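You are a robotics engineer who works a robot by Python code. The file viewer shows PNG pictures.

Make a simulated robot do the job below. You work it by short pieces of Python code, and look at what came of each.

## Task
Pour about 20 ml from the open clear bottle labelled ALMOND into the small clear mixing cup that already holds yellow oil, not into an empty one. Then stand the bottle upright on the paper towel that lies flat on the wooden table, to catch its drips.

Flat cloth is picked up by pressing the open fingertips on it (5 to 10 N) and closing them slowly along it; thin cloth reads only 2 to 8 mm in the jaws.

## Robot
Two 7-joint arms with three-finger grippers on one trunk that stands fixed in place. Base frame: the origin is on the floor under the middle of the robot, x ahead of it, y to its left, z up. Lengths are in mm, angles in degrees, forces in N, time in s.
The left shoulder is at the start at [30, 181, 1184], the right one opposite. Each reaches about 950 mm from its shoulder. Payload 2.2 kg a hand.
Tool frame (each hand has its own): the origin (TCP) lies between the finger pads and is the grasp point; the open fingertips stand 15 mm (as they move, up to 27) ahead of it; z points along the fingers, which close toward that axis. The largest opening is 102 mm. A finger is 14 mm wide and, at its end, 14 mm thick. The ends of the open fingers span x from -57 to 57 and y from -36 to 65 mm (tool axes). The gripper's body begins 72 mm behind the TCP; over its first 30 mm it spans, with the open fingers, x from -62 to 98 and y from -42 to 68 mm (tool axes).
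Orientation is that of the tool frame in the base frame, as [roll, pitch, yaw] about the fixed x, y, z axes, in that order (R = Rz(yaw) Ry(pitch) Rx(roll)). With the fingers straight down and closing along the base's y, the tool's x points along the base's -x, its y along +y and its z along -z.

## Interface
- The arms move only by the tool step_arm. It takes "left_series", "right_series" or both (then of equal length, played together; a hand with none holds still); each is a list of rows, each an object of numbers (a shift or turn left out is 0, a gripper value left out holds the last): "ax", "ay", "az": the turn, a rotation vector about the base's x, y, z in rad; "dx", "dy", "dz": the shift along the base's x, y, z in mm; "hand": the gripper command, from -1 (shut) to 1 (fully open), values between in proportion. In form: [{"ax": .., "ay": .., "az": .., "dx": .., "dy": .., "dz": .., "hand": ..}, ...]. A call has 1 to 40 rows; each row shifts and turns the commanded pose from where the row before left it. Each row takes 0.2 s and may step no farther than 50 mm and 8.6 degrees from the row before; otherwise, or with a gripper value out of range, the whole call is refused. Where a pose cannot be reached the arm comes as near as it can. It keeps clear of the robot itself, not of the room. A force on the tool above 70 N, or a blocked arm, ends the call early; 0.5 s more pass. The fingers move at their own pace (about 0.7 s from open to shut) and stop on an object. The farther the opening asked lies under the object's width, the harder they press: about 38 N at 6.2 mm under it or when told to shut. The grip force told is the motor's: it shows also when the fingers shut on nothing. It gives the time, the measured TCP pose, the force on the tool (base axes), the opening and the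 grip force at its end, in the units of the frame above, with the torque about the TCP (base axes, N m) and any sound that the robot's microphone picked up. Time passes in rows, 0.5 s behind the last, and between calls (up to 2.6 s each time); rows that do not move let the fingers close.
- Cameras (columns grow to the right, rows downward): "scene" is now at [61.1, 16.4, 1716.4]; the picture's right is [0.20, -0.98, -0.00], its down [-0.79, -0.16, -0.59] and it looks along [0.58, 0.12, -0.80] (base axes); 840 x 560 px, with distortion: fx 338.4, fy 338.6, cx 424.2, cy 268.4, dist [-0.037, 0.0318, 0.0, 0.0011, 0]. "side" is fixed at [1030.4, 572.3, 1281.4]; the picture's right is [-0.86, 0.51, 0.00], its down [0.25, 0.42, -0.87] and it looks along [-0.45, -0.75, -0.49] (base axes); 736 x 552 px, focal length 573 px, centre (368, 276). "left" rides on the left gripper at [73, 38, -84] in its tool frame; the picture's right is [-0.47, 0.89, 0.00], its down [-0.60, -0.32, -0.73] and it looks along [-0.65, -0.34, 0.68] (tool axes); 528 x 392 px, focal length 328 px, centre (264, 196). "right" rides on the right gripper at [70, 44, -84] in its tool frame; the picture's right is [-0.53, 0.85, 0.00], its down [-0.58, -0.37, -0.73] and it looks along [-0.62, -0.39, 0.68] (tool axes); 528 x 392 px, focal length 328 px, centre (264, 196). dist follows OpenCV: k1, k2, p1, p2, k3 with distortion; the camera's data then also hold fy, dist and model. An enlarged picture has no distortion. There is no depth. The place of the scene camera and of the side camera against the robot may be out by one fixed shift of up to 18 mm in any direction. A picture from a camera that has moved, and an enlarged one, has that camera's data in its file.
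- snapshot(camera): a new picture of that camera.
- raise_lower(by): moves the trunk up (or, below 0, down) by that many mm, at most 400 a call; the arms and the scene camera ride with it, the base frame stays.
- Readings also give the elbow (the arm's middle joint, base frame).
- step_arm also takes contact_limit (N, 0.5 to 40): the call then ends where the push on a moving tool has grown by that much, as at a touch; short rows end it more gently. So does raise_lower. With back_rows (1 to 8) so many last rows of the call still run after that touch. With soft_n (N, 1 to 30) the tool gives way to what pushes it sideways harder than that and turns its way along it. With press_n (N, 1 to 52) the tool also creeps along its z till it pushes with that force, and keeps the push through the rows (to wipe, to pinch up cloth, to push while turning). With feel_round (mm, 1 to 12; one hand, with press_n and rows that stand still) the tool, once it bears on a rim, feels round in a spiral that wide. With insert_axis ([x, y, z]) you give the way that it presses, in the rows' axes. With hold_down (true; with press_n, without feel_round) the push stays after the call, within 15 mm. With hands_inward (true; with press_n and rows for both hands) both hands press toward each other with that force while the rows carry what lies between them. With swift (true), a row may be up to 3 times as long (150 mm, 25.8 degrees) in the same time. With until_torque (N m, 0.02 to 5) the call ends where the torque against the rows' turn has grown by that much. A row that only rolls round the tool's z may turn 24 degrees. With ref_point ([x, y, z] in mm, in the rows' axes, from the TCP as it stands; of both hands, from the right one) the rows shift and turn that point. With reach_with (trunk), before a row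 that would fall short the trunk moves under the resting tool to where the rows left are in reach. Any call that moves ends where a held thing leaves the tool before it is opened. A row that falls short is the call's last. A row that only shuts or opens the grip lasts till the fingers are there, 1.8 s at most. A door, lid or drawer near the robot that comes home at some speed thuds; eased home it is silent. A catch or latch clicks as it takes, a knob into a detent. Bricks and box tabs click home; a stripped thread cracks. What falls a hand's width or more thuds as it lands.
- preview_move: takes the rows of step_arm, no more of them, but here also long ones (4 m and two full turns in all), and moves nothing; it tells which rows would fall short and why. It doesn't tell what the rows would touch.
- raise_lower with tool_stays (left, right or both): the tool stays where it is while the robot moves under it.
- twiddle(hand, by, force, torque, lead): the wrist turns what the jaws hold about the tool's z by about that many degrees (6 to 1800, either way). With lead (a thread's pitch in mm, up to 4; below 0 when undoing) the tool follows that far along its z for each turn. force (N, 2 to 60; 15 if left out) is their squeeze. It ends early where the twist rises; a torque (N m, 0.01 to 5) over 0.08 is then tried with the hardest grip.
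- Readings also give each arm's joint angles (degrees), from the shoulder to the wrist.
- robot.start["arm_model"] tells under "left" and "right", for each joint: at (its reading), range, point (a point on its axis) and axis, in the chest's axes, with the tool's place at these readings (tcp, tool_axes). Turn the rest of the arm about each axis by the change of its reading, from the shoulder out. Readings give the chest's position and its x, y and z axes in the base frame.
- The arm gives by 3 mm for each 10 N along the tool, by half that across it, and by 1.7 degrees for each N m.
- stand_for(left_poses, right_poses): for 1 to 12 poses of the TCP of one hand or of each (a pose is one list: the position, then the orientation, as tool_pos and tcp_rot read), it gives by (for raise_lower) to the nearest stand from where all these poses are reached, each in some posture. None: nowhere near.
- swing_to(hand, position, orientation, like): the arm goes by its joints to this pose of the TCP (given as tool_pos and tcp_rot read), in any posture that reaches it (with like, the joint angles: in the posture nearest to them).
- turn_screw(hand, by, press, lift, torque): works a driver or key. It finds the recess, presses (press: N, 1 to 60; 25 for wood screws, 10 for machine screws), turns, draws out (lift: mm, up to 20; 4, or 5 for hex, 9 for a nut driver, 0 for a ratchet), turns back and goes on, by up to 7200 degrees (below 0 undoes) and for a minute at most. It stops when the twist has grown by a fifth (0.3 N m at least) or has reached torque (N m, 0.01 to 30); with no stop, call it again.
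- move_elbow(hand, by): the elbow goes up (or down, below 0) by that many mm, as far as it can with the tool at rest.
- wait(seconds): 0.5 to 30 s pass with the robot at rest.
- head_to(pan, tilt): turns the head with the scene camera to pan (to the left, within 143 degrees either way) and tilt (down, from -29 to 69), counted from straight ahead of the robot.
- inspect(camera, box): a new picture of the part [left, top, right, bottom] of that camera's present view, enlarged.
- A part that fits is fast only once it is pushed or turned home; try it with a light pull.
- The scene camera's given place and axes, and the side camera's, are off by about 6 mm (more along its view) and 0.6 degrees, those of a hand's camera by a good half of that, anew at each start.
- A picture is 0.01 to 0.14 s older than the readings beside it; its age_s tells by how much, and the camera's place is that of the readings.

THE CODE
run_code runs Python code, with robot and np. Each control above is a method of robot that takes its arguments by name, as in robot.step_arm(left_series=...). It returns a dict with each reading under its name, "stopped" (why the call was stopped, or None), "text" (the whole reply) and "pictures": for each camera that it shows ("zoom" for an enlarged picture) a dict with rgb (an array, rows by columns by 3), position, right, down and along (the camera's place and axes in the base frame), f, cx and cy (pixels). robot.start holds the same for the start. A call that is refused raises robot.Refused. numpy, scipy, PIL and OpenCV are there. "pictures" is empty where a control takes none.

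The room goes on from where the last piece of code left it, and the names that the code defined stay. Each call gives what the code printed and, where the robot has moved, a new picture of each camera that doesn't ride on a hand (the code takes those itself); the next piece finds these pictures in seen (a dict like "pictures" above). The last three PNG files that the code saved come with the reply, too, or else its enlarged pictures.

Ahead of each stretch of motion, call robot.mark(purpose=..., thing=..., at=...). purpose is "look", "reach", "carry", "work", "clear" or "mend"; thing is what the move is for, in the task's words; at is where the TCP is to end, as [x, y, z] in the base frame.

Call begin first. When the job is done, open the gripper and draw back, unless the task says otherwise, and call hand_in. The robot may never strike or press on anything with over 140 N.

Request:
begin()

```text
The code runs in /workdir/runs/start0.
time_s: 0.0
left_tool_pos: [616.5, 198.0, 1023.8]
left_tcp_rot: [180.0, -0.2, -180.0]
left_force: [0.5, 0.1, 0.6]
left_moment: [0.03, 0.0, 0.03]
left_width: 100.1
left_grasp_force: 0.1
left_joint angles: [-0.8, 39.4, 7.7, 79.0, -24.2, 56.6, 14.7]
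left_elbow: [311.6, 264.1, 1416.3]
right_tool_pos: [323.4, -494.7, 1105.3]
right_tcp_rot: [-180.0, -0.2, 180.0]
right_force: [-0.7, 0.5, -0.2]
right_moment: [-0.01, 0.01, 0.02]
right_width: 99.9
right_grasp_force: 0.1
right_joint angles: [39.7, -6.0, 15.4, 106.1, -19.2, 52.8, -29.6]
right_elbow: [66.7, -337.4, 1517.4]
trunk travel left (down, up): [-269.0, 271.0]
chest position: [3.6, -1.9, 1183.7]
chest axes: [[1.0, -0.0002, -0.0028], [0.0002, 1.0, 0.0008], [0.0028, -0.0008, 1.0]]
head pan, tilt: [11.6, 53.4]
at 0 s; pictures: scene, side
```

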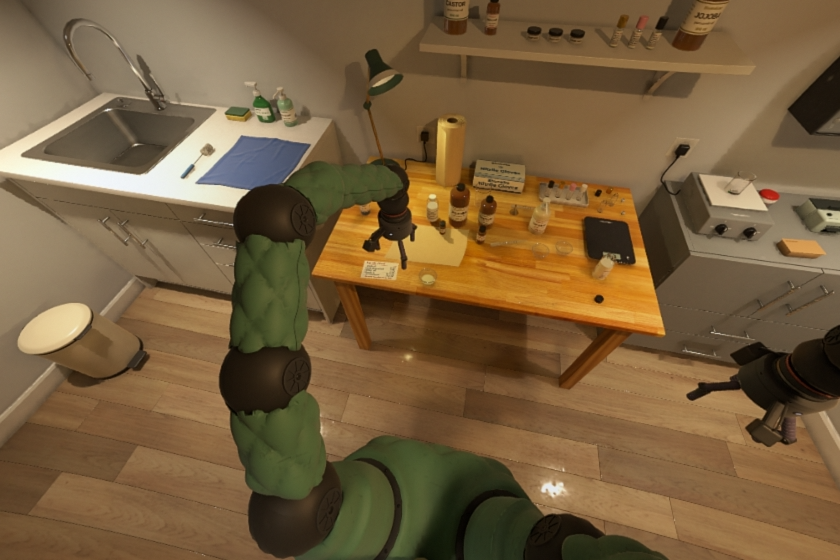

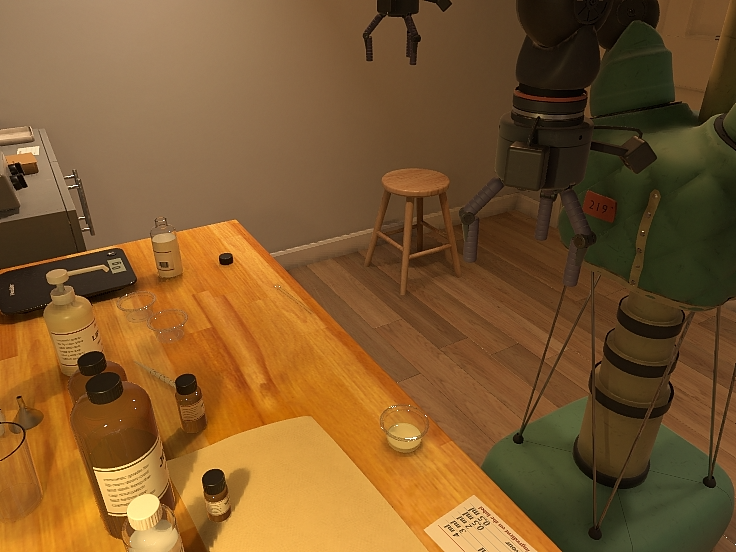

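```python
print(robot.start.keys())
print(robot.start['arm_model'])
from PIL import Image
def save(p,name):
    Image.fromarray(p['rgb']).save(name)
Z={}
for n,c,b in [('a','scene',[350,130,510,300]),('b','scene',[500,170,670,330]),('c','side',[100,190,300,350])]:
    r=robot.inspect(camera=c,box=b)
    Z[n]=r['pictures']['zoom']; save(Z[n],n+'.png')
    print({k:v for k,v in Z[n].items() if k!='rgb'}, Z[n]['rgb'].shape)
print({k:{a:b for a,b in v.items() if a!='rgb'} for k,v in robot.start['pictures'].items()})
```

```text
dict_keys(['stopped', 'text', 'time_s', 'left_tool_pos', 'left_tcp_rot', 'left_force', 'left_moment', 'left_width', 'left_grasp_force', 'left_joint angles', 'left_elbow', 'right_tool_pos', 'right_tcp_rot', 'right_force', 'right_moment', 'right_width', 'right_grasp_force', 'right_joint angles', 'right_elbow', 'trunk travel left (down, up)', 'chest position', 'chest axes', 'head pan, tilt', 'pictures', 'arm_model'])
{'left': {'at': [-0.75, 39.37, 7.66, 79.01, -24.25, 56.61, 14.68], 'range': [[-129.0, 129.0], [-84.0, 118.0], [-26.0, 95.0], [2.0, 147.0], [-164.0, 164.0], [-115.0, 115.0], [-172.0, 172.0]], 'point': [[27.1, 124.6, -156.0], [26.7, 182.2, 1.3], [145.0, 230.4, 138.1], [307.6, 262.7, 233.0], [419.5, 249.5, 201.5], [609.9, 199.7, 73.1], [610.2, 199.6, 3.1]], 'axis': [[-0.0026, 0.3436, 0.9391], [0.0141, 0.939, -0.3436], [0.0141, 0.939, -0.3436], [0.0141, 0.939, -0.3436], [-0.8101, 0.2122, 0.5466], [0.2536, 0.9673, 0.0004], [-0.0045, 0.0008, 1.0]], 'slides': [False, False, False, False, False, False, False], 'tcp': [610.9, 199.5, -155.4], 'tool_axes': [[-1.0, 0.0002, -0.0045], [0.0002, 1.0, -0.0008], [0.0045, -0.0008, -1.0]]}, 'right': {'at': [39.73, -5.96, 15.38, 106.12, -19.24, 52.84, -29.62], 'range': [[-129.0, 129.0], [-84.0, 118.0], [-26.0,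 95.0], [2.0, 147.0], [-164.0, 164.0], [-115.0, 115.0], [-172.0, 172.0]], 'point': [[27.1, -123.0, -155.8], [26.7, -180.3, 1.6], [11.2, -232.4, 180.7], [63.2, -334.4, 333.6], [152.6, -399.6, 295.9], [316.1, -492.2, 154.8], [316.4, -492.3, 84.8]], 'axis': [[0.0026, 0.3422, -0.9396], [0.6385, 0.7226, 0.2649], [0.6385, 0.7226, 0.2649], [0.6385, 0.7226, 0.2649], [0.6956, -0.3944, -0.6005], [0.4942, 0.8693, 0.0015], [0.0046, -0.0008, -1.0]], 'slides': [False, False, False, False, False, False, False], 'tcp': [317.2, -492.4, -73.7], 'tool_axes': [[-1.0, 0.0, -0.0046], [0.0, 1.0, -0.0008], [0.0046, -0.0008, -1.0]]}}
{'position': array([  61.1,   16.4, 1716.4]), 'right': array([ 0.2015, -0.9795, -0.0013]), 'down': array([-0.7876, -0.1612, -0.5947]), 'along': array([ 0.5823,  0.1209, -0.8039]), 'f': 1117.2, 'cx': 401.1, 'cy': 459.7, 'age_s': 0.02} (564, 840, 3)
{'position': array([  61.1,   16.4, 1716.4]), 'right': array([ 0.2015, -0.9795, -0.0013]), 'down': array([-0.7876, -0.1612, -0.5947]), 'along': array([ 0.5823,  0.1209, -0.8039]), 'f': 1183.9, 'cx': -146.3, 'cy': 347.0, 'age_s': 0.02} (564, 840, 3)
{'position': array([1030.4,  572.3, 1281.4]), 'right': array([-0.8597,  0.5108,  0.    ]), 'down': array([ 0.2499,  0.4205, -0.8722]), 'along': array([-0.4455, -0.7498, -0.4892]), 'f': 1978.0, 'cx': 947.6, 'cy': 296.7, 'age_s': 0.018} (552, 736, 3)
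{'scene': {'position': array([  61.1,   16.4, 1716.4]), 'right': array([ 0.2015, -0.9795, -0.0013]), 'down': array([-0.7876, -0.1612, -0.5947]), 'along': array([ 0.5823,  0.1209, -0.8039]), 'f': 338.4, 'cx': 424.2, 'cy': 268.4, 'fy': 338.6, 'dist': array([-0.037 ,  0.0318,  0.    ,  0.0011,  0.    ]), 'model': 'radial', 'age_s': 0.02}, 'right': {'position': array([ 253.7, -451.2, 1189. ]), 'right': array([ 0.5347,  0.8451, -0.    ]), 'down': array([ 0.577 , -0.3651,  0.7306]), 'along': array([ 0.6174, -0.3906, -0.6828]), 'f': 327.6, 'cx': 264.0, 'cy': 196.0, 'age_s': 0.031}, 'left': {'position': array([ 543.4,  236.4, 1107.8]), 'right': array([4.651e-01, 8.852e-01, 4.000e-04]), 'down': array([ 0.6042, -0.3178,  0.7308]), 'along': array([ 0.6471, -0.3397, -0.6826]), 'f': 327.6, 'cx': 264.0, 'cy': 196.0, 'age_s': 0.045}, 'side': {'position': array([1030.4,  572.3, 1281.4]), 'right': array([-0.8597,  0.5108,  0.    ]), 'down': array([ 0.2499,  0.4205, -0.8722]), 'along': array([-0.4455, -0.7498, -0.4892]), 'f': 573.3, 'cx': 368.0, 'cy': 276.0, 'age_s': 0.018}}
at 0 s; pictures: a.png, b.png, c.png
```

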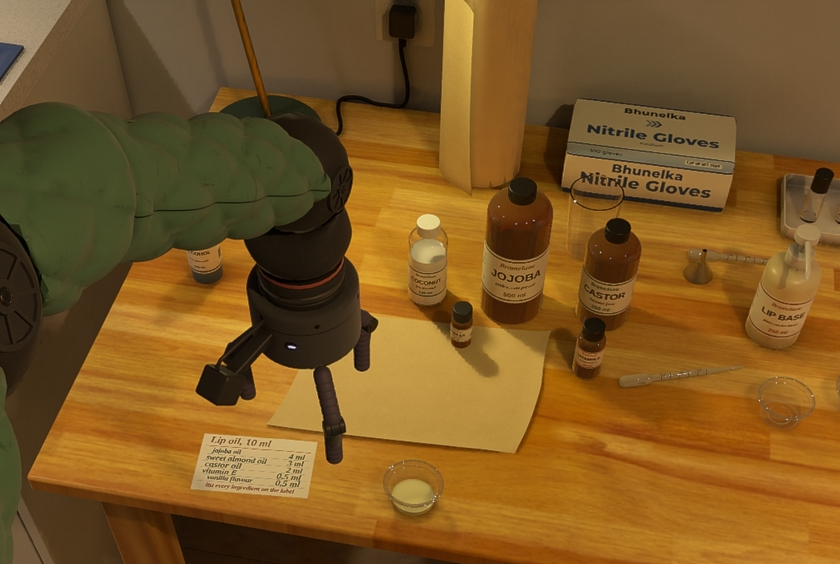

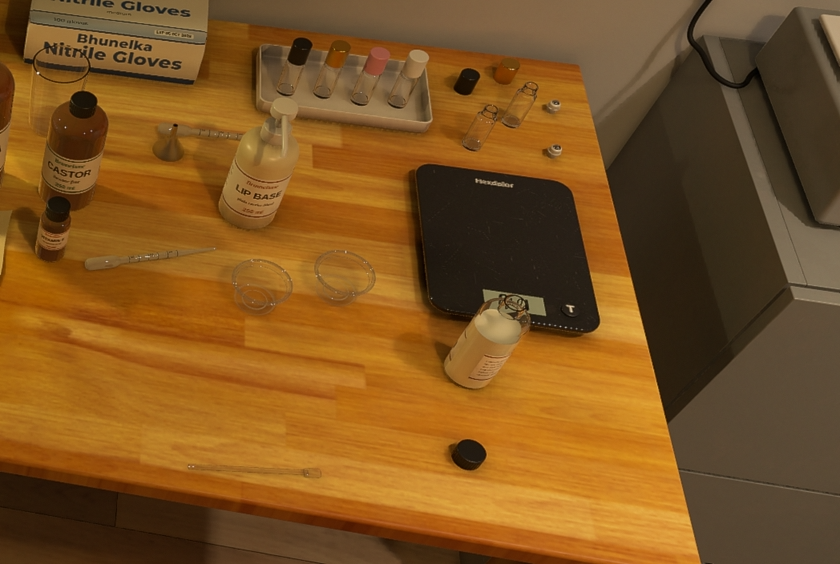

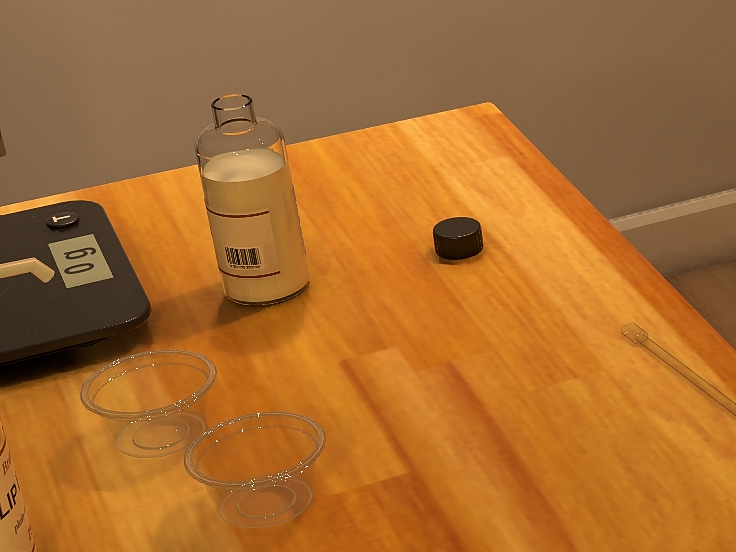

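```python
def zoom(n,c,b):
    r=robot.inspect(camera=c,box=b)
    Z[n]=r['pictures']['zoom']; save(Z[n],n+'.png')
    print(n,{k:v for k,v in Z[n].items() if k in('f','cx','cy')}, Z[n]['rgb'].shape)
    return Z[n]
zoom('bs','scene',[570,245,636,289])
zoom('bd','side',[115,208,221,288])
zoom('cd','side',[360,396,450,464])
```

```text
bs {'f': 4243.7, 'cx': -1836.6, 'cy': 300.0} (564, 840, 3)
bd {'f': 3956.0, 'cx': 1748.0, 'cy': 469.2} (552, 736, 3)
cd {'f': 4654.1, 'cx': 67.6, 'cy': -974.1} (552, 736, 3)
at 0 s; pictures: bs.png, bd.png, cd.png
```

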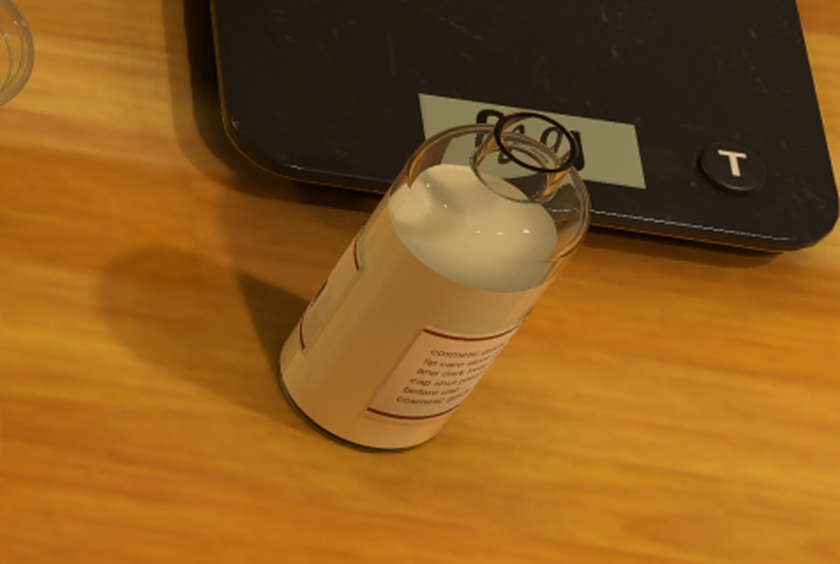

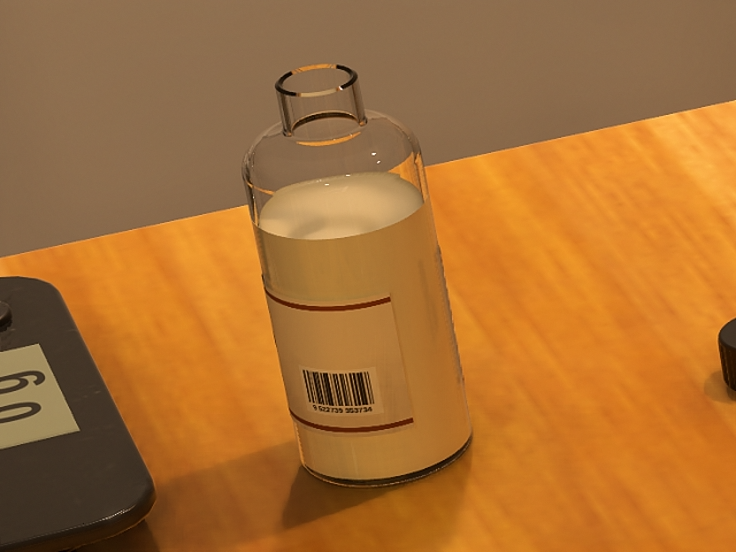

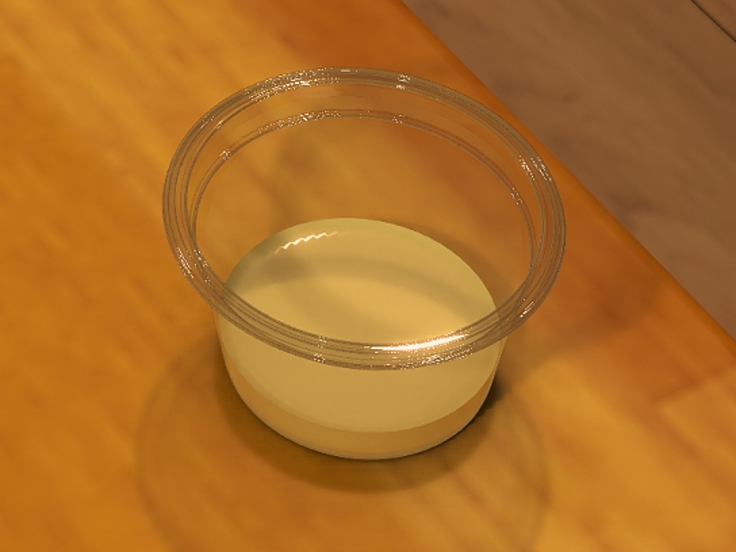

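```python
zoom('cs','scene',[398,256,458,296])
for c in ['left','right']:
    r=robot.snapshot(camera=c); Z[c+'0']=r['pictures'][c]; save(Z[c+'0'],c+'0.png')
```

```text
cs {'f': 4732.5, 'cx': 366.8, 'cy': 175.8} (564, 840, 3)
at 0 s; pictures: cs.png, left0.png, right0.png
```

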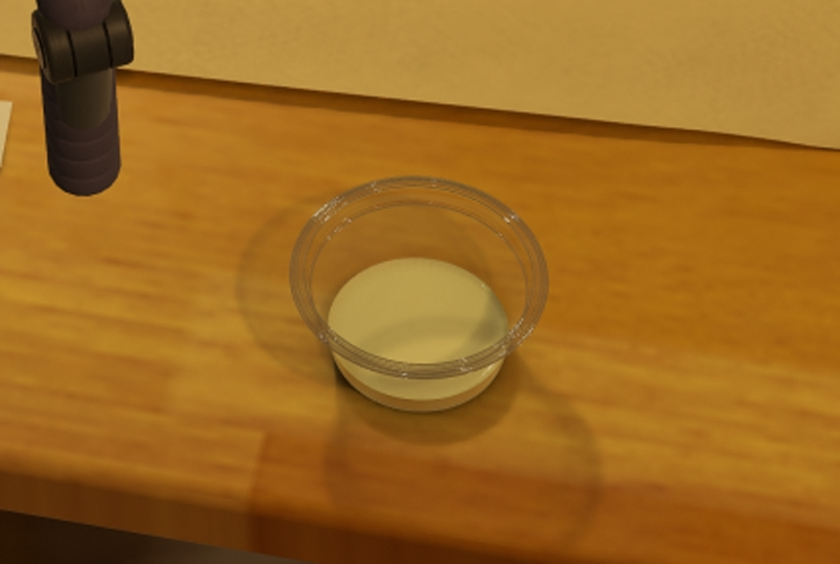

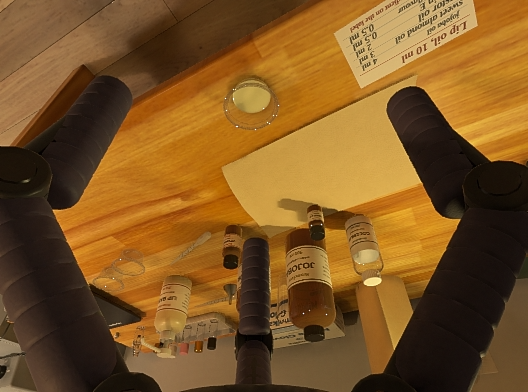

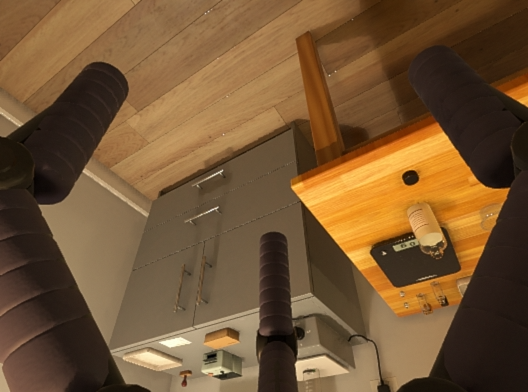

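```python
zoom('cl','left',[206,70,296,136])
zoom('br','right',[370,165,490,265])
zoom('tl','left',[200,60,440,260])
```

```text
cl {'f': 1921.8, 'cx': 340.3, 'cy': 741.6} (392, 528, 3)
br {'f': 1284.1, 'cx': -386.7, 'cy': 121.5} (392, 528, 3)
tl {'f': 642.0, 'cx': 154.2, 'cy': 266.6} (392, 528, 3)
at 0 s; pictures: cl.png, br.png, tl.png
```

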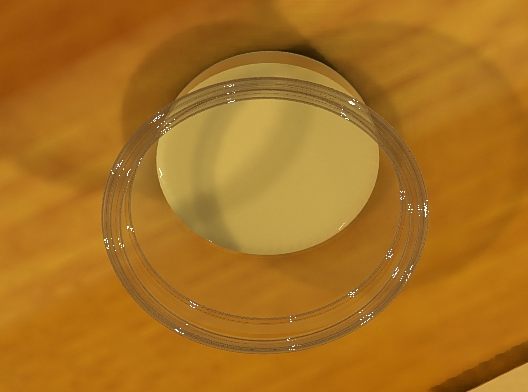

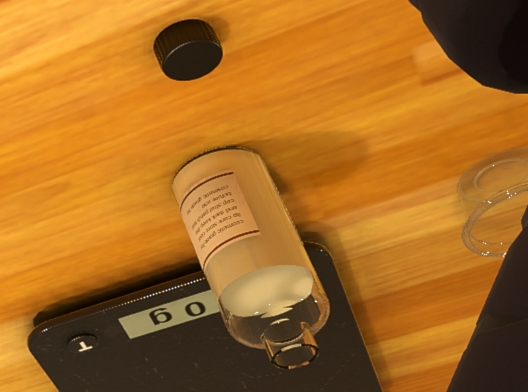

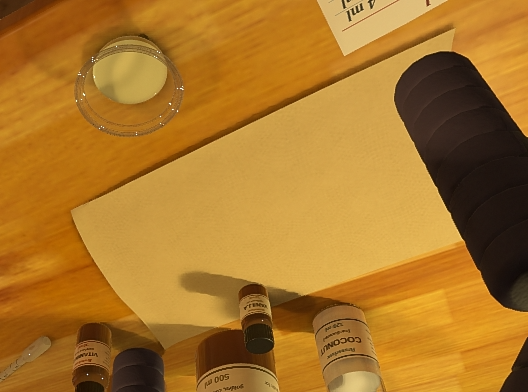

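```python
import cv2
from scipy.spatial.transform import Rotation as Rot
from scipy.optimize import least_squares
np.set_printoptions(precision=2,suppress=True)
def ray(p,u,v):
    if 'dist' in p:
        K=np.array([[p['f'],0,p['cx']],[0,p['fy'],p['cy']],[0,0,1]])
        x,y=cv2.undistortPoints(np.array([[[u,v]]],float),K,np.array(p['dist']))[0,0]
    else:
        x=(u-p['cx'])/p['f'];y=(v-p['cy'])/p['f']
    d=np.array(p['along'])+x*np.array(p['right'])+y*np.array(p['down'])
    return np.array(p['position'],float),d/np.linalg.norm(d)
def proj(p,X):
    X=np.atleast_2d(X)-np.array(p['position'])
    z=X@p['along'];x=X@p['right']/z;y=X@p['down']/z
    if 'dist' in p:
        k1,k2,p1,p2,k3=p['dist'];r2=x*x+y*y;s=1+k1*r2+k2*r2*r2
        x,y=x*s+2*p1*x*y+p2*(r2+2*x*x),y*s+p1*(r2+2*y*y)+2*p2*x*y
        return np.c_[p['cx']+p['f']*x,p['cy']+p['fy']*y]
    return np.c_[p['cx']+p['f']*x,p['cy']+p['f']*y]
def tri(obs):
    A=np.zeros((3,3));b=np.zeros(3);rs=[]
    for n,u,v in obs:
        o,d=ray(Z[n],u,v);M=np.eye(3)-np.outer(d,d);A+=M;b+=M@o;rs.append((o,M))
    X=np.linalg.solve(A,b)
    return X,[np.round(M@(o-X),1) for o,M in rs]
def onz(n,u,v,z):
    o,d=ray(Z[n],u,v);return o+d*(z-o[2])/d[2]
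Z['scene0']=robot.start['pictures']['scene'];Z['side0']=robot.start['pictures']['side']
print('mouth',tri([('bs',537,142),('bd',317,80),('br',294,356)]))
print('cap top',tri([('b',470,451),('c',457,226),('br',191,58)]))
print('cup rim',tri([('cs',419,277),('cd',364,219),('cl',265,215)]))
print('cup oil',tri([('cs',418,329),('cd',362,325),('cl',268,159)]))
print('towel corner',tri([('a',517,452),('side0',310,416),('tl',71,210)]))
print('vanilla cap',tri([('a',462,309),('side0',213,477),('tl',260,343)]))
print('table corner',tri([('scene0',664,333),('c',492,102),('right0',291,181)]))
```

```text
mouth (array([ 862.65, -453.3 ,  854.96]), [array([-1. ,  4.5, -3.4]), array([ 0.4, -0.9,  2.1]), array([ 0.6, -3.5,  1.2])])
cap top (array([ 755.14, -442.5 ,  755.88]), [array([ 0.5,  5.8, -2.4]), array([ 0.2, -1.7,  3.3]), array([-0.7, -4.1, -0.9])])
cup rim (array([717.53, 134.79, 773.71]), [array([-1. ,  4.7, -0.1]), array([ 1. ,  1.7, -2. ]), array([ 0.1, -6.4,  2.1])])
cup oil (array([717.54, 134.86, 751.8 ]), [array([-1.2,  4.7, -0.2]), array([ 0.7,  2. , -2.1]), array([ 0.5, -6.7,  2.3])])
towel corner (array([800.91,  36.74, 746.03]), [array([-1. ,  4.4, -0.7]), array([ 1.9,  1. , -1.8]), array([-0.9, -5.4,  2.5])])
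vanilla cap (array([951.56, 123.58, 799.94]), [array([-2.8,  6.1, -2. ]), array([ 2.8, -0.1, -0.4]), array([-0. , -6. ,  2.3])])
table corner (array([ 666.15, -640.5 ,  737.17]), [array([ 7.1,  7. , -0.2]), array([ 0.5, -2.3,  4.9]), array([-7.6, -4.6, -4.8])])
at 0 s; pictures: none, as the robot has not moved
```

```python
zoom('hl','side',[440,90,680,300])
zoom('hr','side',[340,0,460,90])
zoom('hrs','scene',[675,330,840,455])
```

```text
hl {'f': 1507.0, 'cx': -136.7, 'cy': 488.9} (552, 736, 3)
hr {'f': 3516.4, 'cx': 171.7, 'cy': 1692.8} (552, 736, 3)
hrs {'f': 1501.0, 'cx': -1044.1, 'cy': -268.4} (564, 840, 3)
at 0 s; pictures: hl.png, hr.png, hrs.png
```

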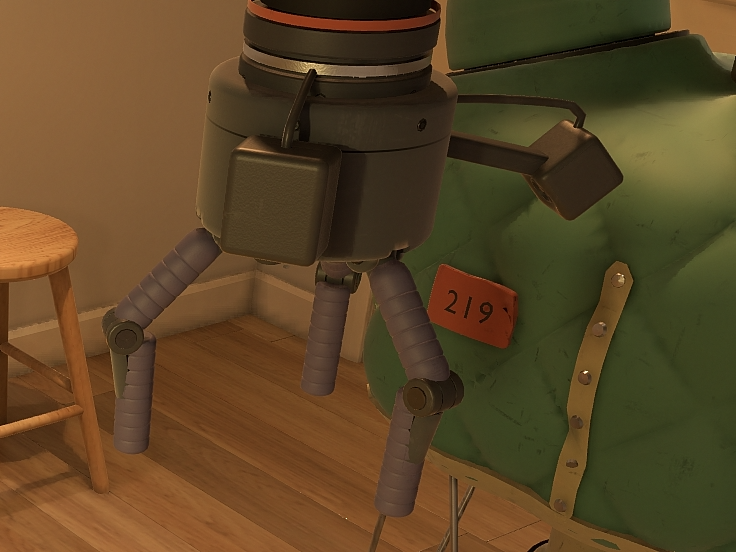

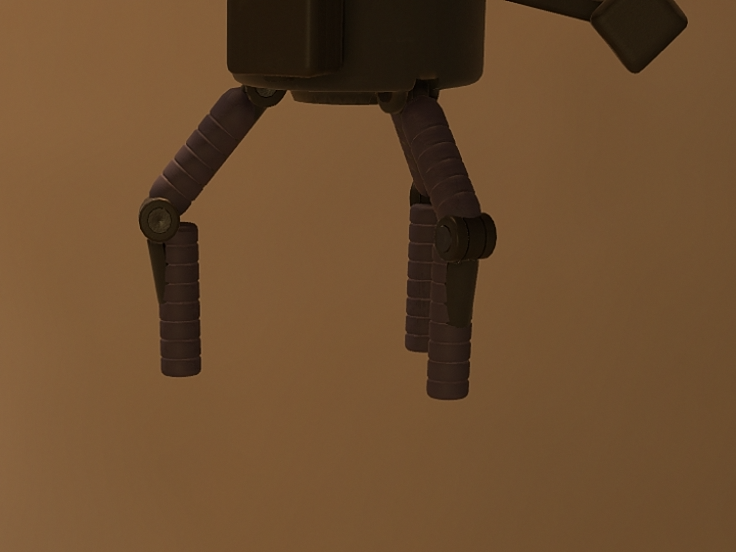

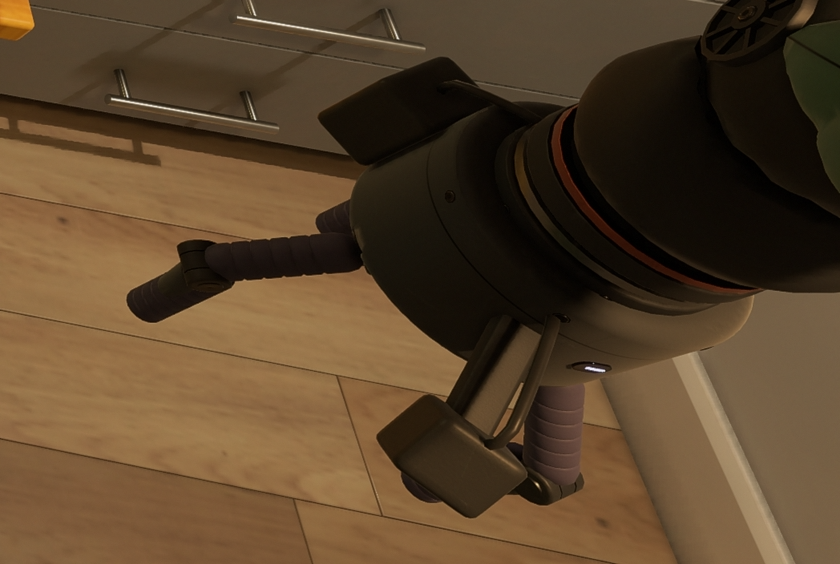

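```python
def Rm(rpy): return Rot.from_euler('xyz',rpy,degrees=True).as_matrix()
S=robot.start
def circ(c,r,a=(1,0,0),b=(0,1,0),n=72):
    t=np.linspace(0,2*np.pi,n+1);return np.array(c,float)+r*(np.outer(np.cos(t),a)+np.outer(np.sin(t),b))
def overlay(p,curves,name,sc=1,col=(0,255,255),dots=False):
    im=cv2.resize(p['rgb'],None,fx=sc,fy=sc,interpolation=cv2.INTER_CUBIC).copy()
    for c in curves:
        q=proj(p,c)*sc-0.5
        if dots:
            for a in q:
                if abs(a).max()<5000: cv2.circle(im,(int(round(a[0]*16)),int(round(a[1]*16))),14,col,-1,cv2.LINE_AA,4)
        else: cv2.polylines(im,[np.round(q*16).astype(np.int32)],False,col,1,cv2.LINE_AA,4)
    Image.fromarray(im).save(name)
def tips(P,R,rc=57.05,zt=15):
    return [P+R@np.array([rc*np.cos(a),rc*np.sin(a),zt]) for a in np.radians([90,210,330])]
for h in['left','right']:
    P=np.array(S[h+'_tool_pos']);R=Rm(S[h+'_tcp_rot'])
    overlay(Z[h+'0'],[circ(t,7,R[:,0],R[:,1]) for t in tips(P,R)+tips(P,R,zt=-15)],h+'o.png',2)
```

```text
at 0 s; pictures: lefto.png, righto.png
```

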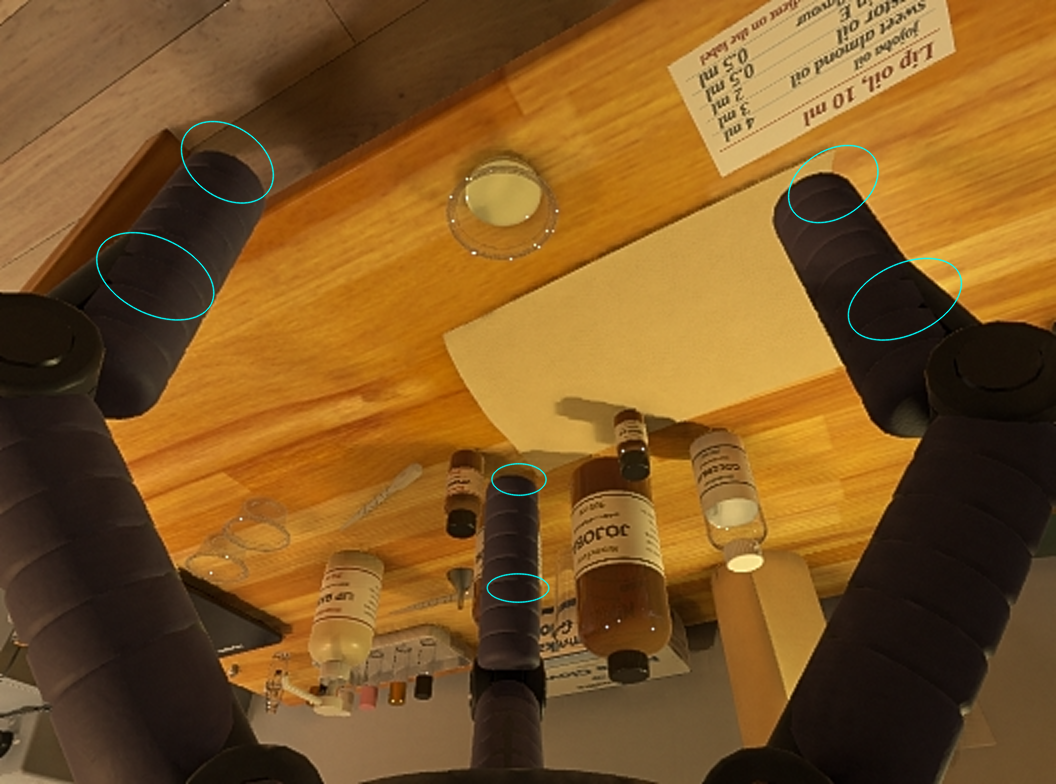

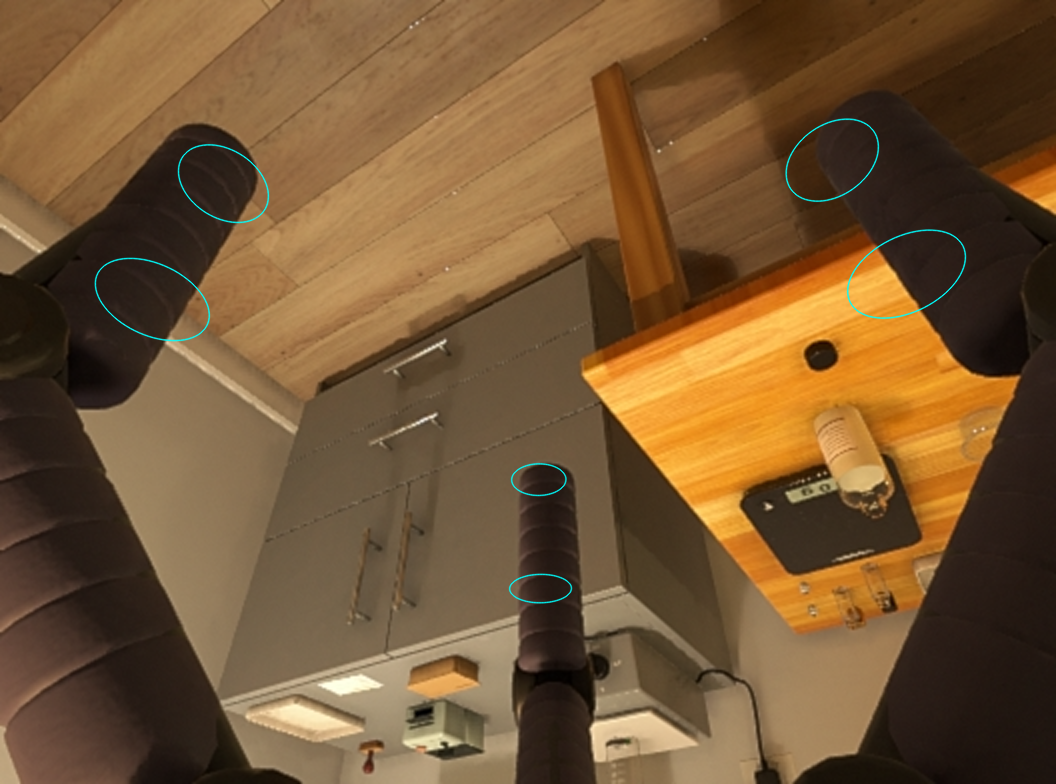

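```python
zoom('d1','side',[0,330,260,552])
zoom('l1','left',[90,190,400,360])
zoom('d2','side',[290,390,570,552])
```

```text
d1 {'f': 1425.6, 'cx': 915.0, 'cy': -134.3} (552, 736, 3)
l1 {'f': 557.9, 'cx': 296.4, 'cy': 61.4} (392, 528, 3)
d2 {'f': 1507.0, 'cx': 205.0, 'cy': -173.5} (552, 736, 3)
at 0 s; pictures: d1.png, l1.png, d2.png
```

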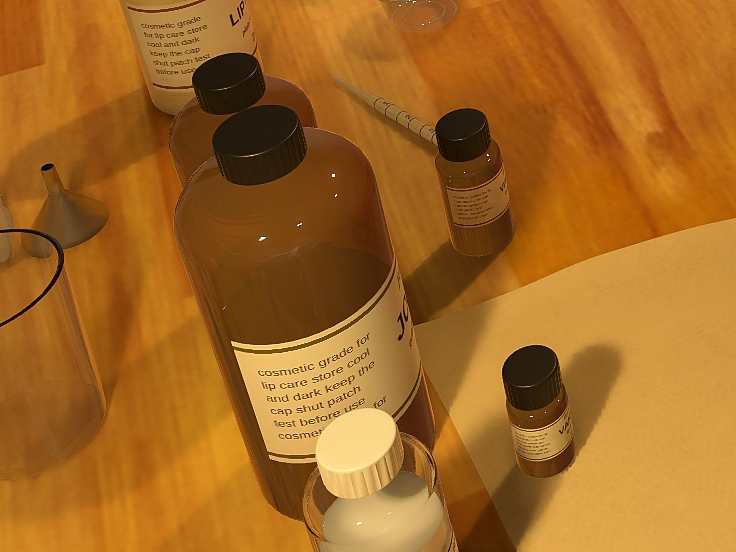

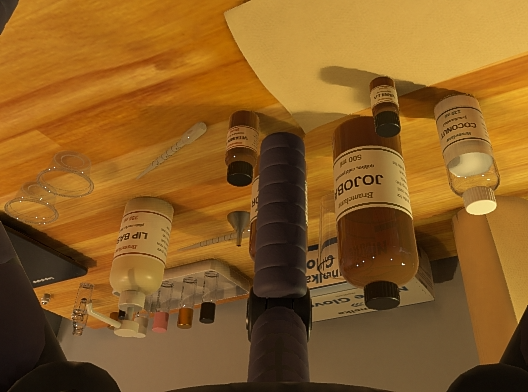

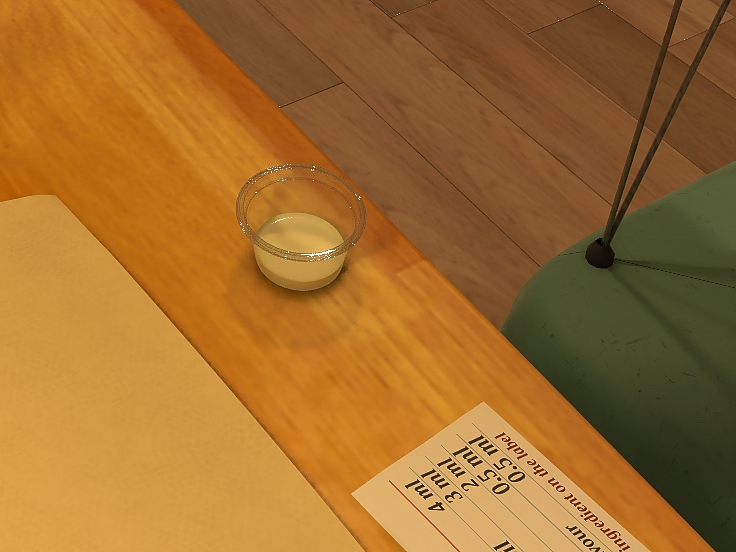

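```python
from scipy.ndimage import map_coordinates, gaussian_filter
CAM={'a':'scene','b':'scene','bs':'scene','cs':'scene','hrs':'scene','scene0':'scene','c':'side','bd':'side','cd':'side','hl':'side','hr':'side','d1':'side','d2':'side','side0':'side','cl':'left','tl':'left','l1':'left','left0':'left','br':'right','right0':'right'}
cams=['scene','side','left','right']
def corr(p,e):
    B=np.c_[p['right'],p['down'],p['along']]
    U,_,V=np.linalg.svd(B);B=U@V
    q=dict(p);q['position']=np.array(p['position'])+B@e[:3]
    B2=B@Rot.from_rotvec(np.radians(e[3:])).as_matrix()
    q['right'],q['down'],q['along']=B2.T
    return q
F={
'mouth':[('bs',537,142),('bd',317,80),('br',294,356)],
'cap':[('b',470.5,451),('c',457,226),('br',191,60)],
'rim':[('cs',419,277),('cd',364,219),('cl',265,215)],
'oil':[('cs',418,329),('cd',362,325),('cl',268,159)],
'card1':[('a',308.5,498.5),('d2',484,402),('left0',334,33.5)],
'card2':[('a',317.5,442),('d2',352,494),('tl',345,55.5)],
'card3':[('a',205,433.5),('left0',477.7,25.3)],
'van':[('a',462.5,308),('d1',530,364),('l1',388.5,129.5)],
'coco':[('a',428.5,221),('d1',357,438),('l1',481,207.5)],
'jojo':[('a',523,186.5),('d1',256.5,130),('l1',383,303)],
'vit':[('a',595.5,325.5),('d1',461.5,124),('l1',239,180)],
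'castor':[('a',618.5,226),('d1',226,71)],
'pip':[('b',216,249),('d1',335,79),('l1',136,179)],
'cup2':[('b',262,282.5),('c',255,449),('l1',65,183)],
'cup3':[('b',345,273),('c',148,384),('l1',32,211)],
'T':[('bs',733,163),('c',62,219),('br',83,348)],
'disp1':[('bs',647,189),('c',90,233),('br',129,337)],
'disp2':[('bs',637,124),('c',48,245),('br',119,319)],
'funnel':[('b',175,126),('d1',47,167)],
}
PL=np.array(S['left_tool_pos']);RL=Rm(S['left_tcp_rot']);PR=np.array(S['right_tool_pos']);RR=Rm(S['right_tcp_rot'])
tL=tips(PL,RL);tR=tips(PR,RR,56.95)
K=[('hl',131,446,tL[1]),('hl',318,389,tL[2]),('hl',394,507,tL[0]),('hr',181,374,tR[1]),('hr',424,349,tR[2]),('hr',447.5,396,tR[0]),('hrs',145,303,tR[0]),('cs',84,167,tL[2])]
def snap(p,u,v,n,w=3):
    g=gaussian_filter(p['rgb'].astype(float),(0.7,0.7,0));n=np.array(n,float);n/=np.linalg.norm(n)
    s=np.arange(-w,w+.01,.1);t=np.array([-n[1],n[0]]);val=0
    prof=np.mean([[map_coordinates(g[...,c],[v-.5+s*n[1]+k*t[1],u-.5+s*n[0]+k*t[0]],order=3) for c in range(3)] for k in(-1,0,1)],0)
    d=np.linalg.norm(np.gradient(prof,axis=1),axis=0);i=d.argmax()
    return u+s[i]*n[0],v+s[i]*n[1]
sil={'left0':{2:[(178,173),(140,217),(254,228),(215,300),(172,372)],0:[(782,240),(820,320),(858,398),(864,198),(895,243)],1:[(485,505),(480,640),(538,505),(540,640)]},
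'right0':{2:[(155,150),(100,222),(245,208),(200,285),(150,370)],0:[(830,185),(880,260),(935,342),(920,118),(960,163)],1:[(519,495),(519,640),(576,495),(584,640)]}}
tipsil={'left0':{2:[(215,151),(245,163)],0:[(820,172),(793,183)],1:[(512,476)]},'right0':{2:[(200,124),(232,135)],0:[(878,91),(840,106)],1:[(546,464)]}}
SIL=[];TS=[]
for n in sil:
    for k,pts in sil[n].items():
        nn={2:(.83,.55),0:(.85,-.52),1:(1,0)}[k]
        for u,v in pts: SIL.append((n,k)+snap(Z[n],u/2,v/2,nn,2))
    for k,pts in tipsil[n].items():
        for u,v in pts: TS.append((n,k,u/2,v/2))
def resid(x,verbose=False):
    E={c:x[6*i:6*i+6] for i,c in enumerate(cams)};rf,drc=x[24:26]
    C={n:corr(Z[n],E[c]) for n,c in CAM.items()}
    r=[]
    for c in cams:
        sp,sr=(10,.6) if c in('scene','side') else (3.5,.35)
        r+=list(E[c][:3]/sp)+list(E[c][3:]/sr)
    r+=[(rf-7)/.2,drc/.4]
    for j,(k,obs) in enumerate(F.items()):
        X=x[26+3*j:29+3*j]
        for n,u,v in obs:
            d=(proj(C[n],X)[0]-[u,v])/np.hypot(.8,Z[n]['f']*.0004);r+=list(d)
            if verbose and abs(d).max()>1.5: print(k,n,d)
    for n,u,v,X in K:
        d=(proj(C[n],X)[0]-[u,v])/np.hypot(1.5,Z[n]['f']*.0008);r+=list(d)
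        if verbose: print('K',n,d)
    for n,k,u,v in SIL:
        P,R=(PL,RL) if n=='left0' else (PR,RR)
        t=tips(P,R,57+drc)[k];o,d=ray(C[n],u,v);m=np.cross(d,R[:,2]);m/=np.linalg.norm(m)
        r.append((abs((o-t)@m)-rf)/.25)
        if verbose and abs(r[-1])>1.5: print('sil',n,k,u,v,r[-1])
    for n,k,u,v in TS:
        P,R=(PL,RL) if n=='left0' else (PR,RR)
        t=tips(P,R,57+drc,14.5)[k];o,d=ray(C[n],u,v);X=o+d*((t-o)@R[:,2])/(d@R[:,2])
        r.append((np.linalg.norm(X-t)-(rf-.3))/1.)
        if verbose: print('tip',n,k,r[-1])
    return np.array(r)
def BA():
    global E,PT
    x0=np.r_[np.zeros(24),7,0,np.concatenate([tri(o)[0] for o in F.values()])]
    s=least_squares(resid,x0,loss='soft_l1');resid(s.x,True)
    sd=np.sqrt(np.diag(np.linalg.inv(s.jac.T@s.jac)))
    E={c:s.x[6*i:6*i+6] for i,c in enumerate(cams)};print(E,s.x[24:26],s.cost)
    PT={k:s.x[26+3*j:29+3*j] for j,k in enumerate(F)}
    for j,k in enumerate(F): print(k,PT[k],sd[26+3*j:29+3*j])
BA()
```

```text
cap b [1.62 0.1 ]
disp1 bs [ -0.92 -11.87]
disp1 c [-0.05 -8.62]
disp1 br [-1.53 -6.87]
disp2 bs [0.92 6.6 ]
disp2 c [0.06 3.78]
disp2 br [ 1.57 16.3 ]
K hl [ 1.94 -0.49]
K hl [-0.08  0.14]
K hl [-0.49 -0.37]
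K hr [ 0.89 -0.43]
K hr [-0.36  0.17]
K hr [-0.65 -0.09]
K hrs [0.   0.37]
K cs [ 0.56 -0.72]
sil left0 2 127.08335921862782 114.05523803644012 1.627659132303286
sil left0 0 390.14696633614795 120.52185588847418 1.5677396989350143
sil left0 0 430.10894376300763 198.32158734498356 -1.8918368863791848
sil right0 2 122.58335921862782 104.05523803644012 1.5330925884356112
sil right0 2 74.33312625097747 184.55809570847904 -1.873637833368715
sil right0 0 415.5118201983112 92.18688646691548 1.7787778388952518
tip left0 2 -0.19545962192882538
tip left0 2 0.09903237047133828
tip left0 0 -0.32054638374872635
tip left0 0 -0.19650613409683615
tip left0 1 -0.3896707815270233
tip right0 2 -0.11993215078135133
tip right0 2 0.16580451820818976
tip right0 0 -0.40040287014781484
tip right0 0 -0.403654531840278
tip right0 1 -0.034300365706373626
{'scene': array([  5.86,  -1.85, -20.75,  -0.12,   0.04,   0.26]), 'side': array([ 0.67, -3.32,  8.59,  0.19,  0.08, -0.08]), 'left': array([ 2.35, -1.67, -3.89,  0.2 , -0.14,  0.15]), 'right': array([-1.38,  2.98,  5.93,  0.46, -0.1 ,  0.51])} [6.68 0.55] 79.5029993640913
mouth [ 855.73 -462.99  858.06] [1.24 1.25 1.94]
cap [ 747.97 -451.43  760.69] [1.45 1.41 1.79]
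rim [713.92 132.17 776.61] [1.08 0.72 0.95]
oil [713.91 132.27 755.09] [1.14 0.77 0.96]
card1 [693.11 242.98 748.53] [1.23 0.97 1.12]
card2 [768.49 251.14 748.72] [1.29 0.94 1.11]
card3 [757.33 377.91 745.98] [ 9.03  5.42 13.97]
van [947.74 120.1  805.12] [1.51 1.01 1.6 ]
coco [1019.28  174.44  862.32] [1.63 1.02 1.66]
jojo [1022.61   71.33  927.65] [1.53 0.97 1.72]
vit [933.31 -30.56 821.6 ] [1.41 1.08 1.68]
castor [1027.41  -38.64  885.56] [1.5  1.32 1.97]
pip [ 972.69 -209.06  747.05] [1.61 1.48 2.16]
cup2 [ 909.01 -251.49  775.85] [1.44 1.41 1.93]
cup3 [ 939.46 -336.91  775.08] [1.5  1.52 2.14]
T [ 942.92 -566.69  766.63] [1.66 1.69 2.53]
disp1 [ 931.26 -538.56  772.29] [1.63 1.8  3.31]
disp2 [ 955.11 -545.99  758.74] [1.69 1.89 3.38]
funnel [1119.26 -151.25  785.54] [1.74 1.74 2.53]
at 0 s; pictures: none, as the robot has not moved
```

```python
F['disp1'][2]=('br',119,319);F['disp2'][2]=('br',129,337)
BA()
def C(n): return corr(Z[n],E[CAM[n]])
def onzc(n,u,v,z):
    o,d=ray(C(n),u,v);return o+d*(z-o[2])/d[2]
def prof(n,u,v,ax):
    o,d=ray(C(n),u,v);t=((ax[:2]-o[:2])@d[:2])/(d[:2]@d[:2]);X=o+t*d
    return np.array([np.linalg.norm(X[:2]-ax[:2]),X[2]])
M=PT['mouth']
for n,pts in {'bd':[(275,88),(358,73),(283,132),(366,118),(243,180),(424,160),(253,230),(431,205),(275,345),(452,330),(299,460),(473,435)],'bs':[(494,130),(581,153),(395,180),(583,235),(345,255),(500,352),(283,350),(440,432)],'br':[(173,187),(262,158),(218,305),(322,285)]}.items():
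    print(n,[prof(n,u,v,M) for u,v in pts])
def oncyl(n,u,v,ax,r,far=False):
    o,d=ray(C(n),u,v);a=d[:2]@d[:2];w=o[:2]-ax[:2];b=w@d[:2];c=w@w-r*r
    t=(-b+(1 if far else -1)*np.sqrt(b*b-a*c))/a;return o+t*d
print('base',oncyl('bd',390,486,M,22.5),oncyl('bs',340,444,M,22.5),oncyl('br',212,147,M,22.5))
print('level',oncyl('bd',345,237,M,22),oncyl('bs',455,287,M,22),oncyl('br',260,268,M,22))
```

```text
cap b [2.58 0.23]
T br [ 0.32 -2.79]
disp1 bs [-0.38 -1.52]
disp1 c [1.58 0.46]
K hl [ 2.01 -0.52]
K hl [-0.11  0.2 ]
K hl [-0.56 -0.35]
K hr [ 1.01 -0.48]
K hr [-0.28  0.18]
K hr [-0.55 -0.07]
K hrs [-0.13  0.33]
K cs [ 0.3  -0.76]
sil left0 2 127.08335921862782 114.05523803644012 1.6417739747322777
sil left0 0 390.14696633614795 120.52185588847418 1.578917138322609
sil left0 0 430.10894376300763 198.32158734498356 -1.7606457509985383
sil right0 2 74.33312625097747 184.55809570847904 -1.9064021669361324
sil right0 0 415.5118201983112 92.18688646691548 1.9746092778774411
tip left0 2 -0.19890361538997148
tip left0 2 0.09834245069657577
tip left0 0 -0.32030617352724544
tip left0 0 -0.1996784144392123
tip left0 1 -0.36437521431965436
tip right0 2 -0.1712028856868839
tip right0 2 0.08392502349405095
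tip right0 0 -0.2885492525386182
tip right0 0 -0.17123130756607097
tip right0 1 -0.02534643725672847
{'scene': array([  7.62,  -1.34, -21.03,  -0.09,  -0.06,   0.27]), 'side': array([ 0.22, -3.3 ,  8.11,  0.18,  0.11, -0.11]), 'left': array([ 2.22, -1.63, -4.07,  0.21, -0.09,  0.16]), 'right': array([-1.35,  2.78,  5.81,  0.38, -0.14,  0.4 ])} [6.69 0.63] 33.45333037499641
mouth [ 855.95 -462.87  857.71] [1.22 1.25 1.93]
cap [ 748.1  -451.78  760.42] [1.4  1.39 1.73]
rim [713.99 132.43 776.54] [1.08 0.72 0.95]
oil [713.98 132.56 755.03] [1.13 0.76 0.95]
card1 [693.16 243.31 748.52] [1.22 0.96 1.11]
card2 [768.6  251.51 748.7 ] [1.28 0.93 1.1 ]
card3 [757.05 378.21 746.55] [ 9.04  5.45 13.99]
van [947.97 120.47 805.07] [1.5  1.   1.59]
coco [1019.56  174.83  862.33] [1.61 1.02 1.66]
jojo [1022.93   71.6   927.55] [1.51 0.97 1.71]
vit [933.53 -30.26 821.46] [1.39 1.07 1.67]
castor [1027.69  -38.34  885.39] [1.48 1.31 1.96]
pip [ 972.85 -208.58  746.87] [1.6  1.46 2.15]
cup2 [ 909.17 -251.08  775.64] [1.43 1.4  1.92]
cup3 [ 939.63 -336.44  774.84] [1.48 1.51 2.13]
T [ 943.23 -566.47  765.9 ] [1.66 1.69 2.49]
disp1 [ 931.36 -541.8   763.79] [1.8  1.68 2.41]
disp2 [ 955.09 -542.41  762.72] [1.61 1.68 2.45]
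funnel [1119.44 -150.71  785.38] [1.72 1.73 2.51]
bd [array([ 10.7 , 857.22]), array([ 10.56, 858.23]), array([ 10.84, 844.48]), array([ 10.51, 845.14]), array([ 23.06, 832.61]), array([ 23.27, 830.85]), array([ 23.06, 817.82]), array([ 23.04, 817.42]), array([ 23.33, 783.07]), array([ 22.79, 779.18]), array([ 23.1, 747.1]), array([ 23.45, 745.88])]
bs [array([ 10.36, 854.43]), array([  9.94, 861.6 ]), array([ 23.49, 822.31]), array([ 22.04, 837.19]), array([ 23.29, 788.62]), array([ 22.98, 785.04]), array([ 22.74, 743.85]), array([ 22.99, 746.43])]
br [array([ 21.68, 745.46]), array([ 23.33, 746.41]), array([ 22.53, 821.02]), array([ 23.43, 826.97])]
base [ 860.42 -440.82  745.83] [ 834.9  -454.93  745.47] [ 833.77 -459.11  745.54]
level [ 859.87 -441.22  821.46] [ 835.21 -455.55  819.39] [ 834.02 -461.1   821.56]
at 0 s; pictures: none, as the robot has not moved
```

```python
resid0=resid
def resid(x,verbose=False):
    r=resid0(x,False)
    P={k:x[26+3*j:29+3*j] for j,k in enumerate(F)}
    ex=[(P['rim'][2]-P['cup2'][2])/.3,(P['rim'][2]-P['cup3'][2])/.3,(P['card1'][2]-P['card2'][2])/.2,(P['card1'][2]-P['card3'][2])/.2,(P['card1'][2]-.4-(P['mouth'][2]-112.2))/.6,(P['disp1'][2]-P['disp2'][2])/.2]
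    return np.r_[r,ex]
BA()
TZ=PT['card1'][2]-.4
print('towel',[onzc('a',u,v,TZ+1) for u,v in[(517,452),(549,331),(268,426),(380,314),(540,390)]],onzc('d2',55,195,TZ+1),onzc('tl',71,210,TZ+1),onzc('tl',454,29,TZ+1),onzc('tl',163,347,TZ+1))
print('edge',onzc('a',29,479,TZ),onzc('d2',178,0,TZ),onzc('d2',700,548,TZ),onzc('c',492,102,TZ))
print('scale',onzc('b',432,310,TZ+8),onzc('b',598,335,TZ+8),'rod',onzc('b',188,467,TZ),onzc('b',320,473,TZ))
def Rg(yaw,p):
    y,p=np.radians([yaw,p]);z=np.array([np.cos(y)*np.cos(p),np.sin(y)*np.cos(p),-np.sin(p)]);l=np.array([-np.sin(y),np.cos(y),0]);u=np.cross(z,l)
    Lt=np.array([-np.sqrt(3)/2,-.5,0]);Zt=np.array([0,0,1.]);Ut=np.cross(Zt,Lt)
    return np.c_[z,l,u]@np.c_[Zt,Lt,Ut].T
def rpy(R): return Rot.from_matrix(R).as_euler('xyz',degrees=True)
def pose(P,R): return [float(a) for a in list(P)+list(rpy(R))]
def left(y): y=np.radians(y);return np.array([-np.sin(y),np.cos(y),0])
def fwd(y): y=np.radians(y);return np.array([np.cos(y),np.sin(y),0])
B0=np.r_[PT['mouth'][:2],TZ]
for yaw in(-25,-18,-10,0):
    P=B0+[0,0,51]-10*left(yaw)
    print(yaw,robot.stand_for(right_poses=[pose(P,Rg(yaw,10))])['text'])
print(robot.stand_for(right_poses=[pose([856,102,TZ+52],Rg(35,10))])['text'])
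```

```text
{'scene': array([  5.79,   0.88, -20.77,   0.04,   0.06,   0.16]), 'side': array([ 1.4 , -3.68,  7.78,  0.18, -0.01,  0.06]), 'left': array([ 2.24, -2.02, -4.1 ,  0.05, -0.1 ,  0.12]), 'right': array([-1.41,  2.41,  5.74,  0.19, -0.11,  0.45])} [6.69 0.67] 35.40281013076061
mouth [ 856.57 -463.1   859.64] [1.08 1.25 0.99]
cap [ 749.09 -452.11  761.9 ] [1.1  1.36 1.1 ]
rim [714.62 131.93 776.69] [0.89 0.6  0.92]
oil [714.68 131.99 755.1 ] [0.92 0.65 0.9 ]
card1 [693.85 242.8  748.32] [1.05 0.85 0.95]
card2 [769.28 250.93 748.37] [1.12 0.84 0.96]
card3 [756.38 376.96 748.32] [1.42 1.28 0.97]
van [948.6  120.07 805.89] [1.4  0.98 1.26]
coco [1020.03  174.56  863.25] [1.57 1.01 1.23]
jojo [1023.23   71.47  928.75] [1.49 0.97 1.14]
vit [934.16 -30.64 822.54] [1.29 1.04 1.17]
castor [1028.16  -38.53  886.85] [1.44 1.3  1.29]
pip [ 973.78 -209.12  748.41] [1.39 1.42 1.47]
cup2 [ 910.05 -251.88  776.75] [1.23 1.32 0.97]
cup3 [ 940.49 -336.83  776.67] [1.28 1.42 0.97]
T [ 944.22 -566.89  768.2 ] [1.43 1.67 1.42]
disp1 [ 932.76 -542.58  765.38] [1.45 1.69 1.33]
disp2 [ 955.94 -542.73  765.34] [1.36 1.66 1.33]
funnel [1120.29 -151.08  787.3 ] [1.59 1.74 1.63]
towel [array([798.82,  32.  , 748.92]), array([986.23,  19.48, 748.92]), array([779.99, 310.66, 748.92]), array([973.86, 223.82, 748.92]), array([892.4 ,  18.41, 748.92])] [797.13  33.78 748.92] [796.8   34.57 748.92] [782.66 312.31 748.92] [983.5   15.88 748.92]
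edge [659.01 545.44 747.92] [659.83 -80.96 747.92] [666.19 339.92 747.92] [ 661.66 -646.08  747.92]
scale [ 925.25 -431.51  755.92] [ 924.86 -596.51  755.92] rod [ 686.62 -188.71  747.92] [ 704.83 -312.88  747.92]
-25 by: -200.0
-18 by: -200.0
-10 by: -200.0
0 by: -200.0
by: -200.0
at 0 s; pictures: scene, side
```

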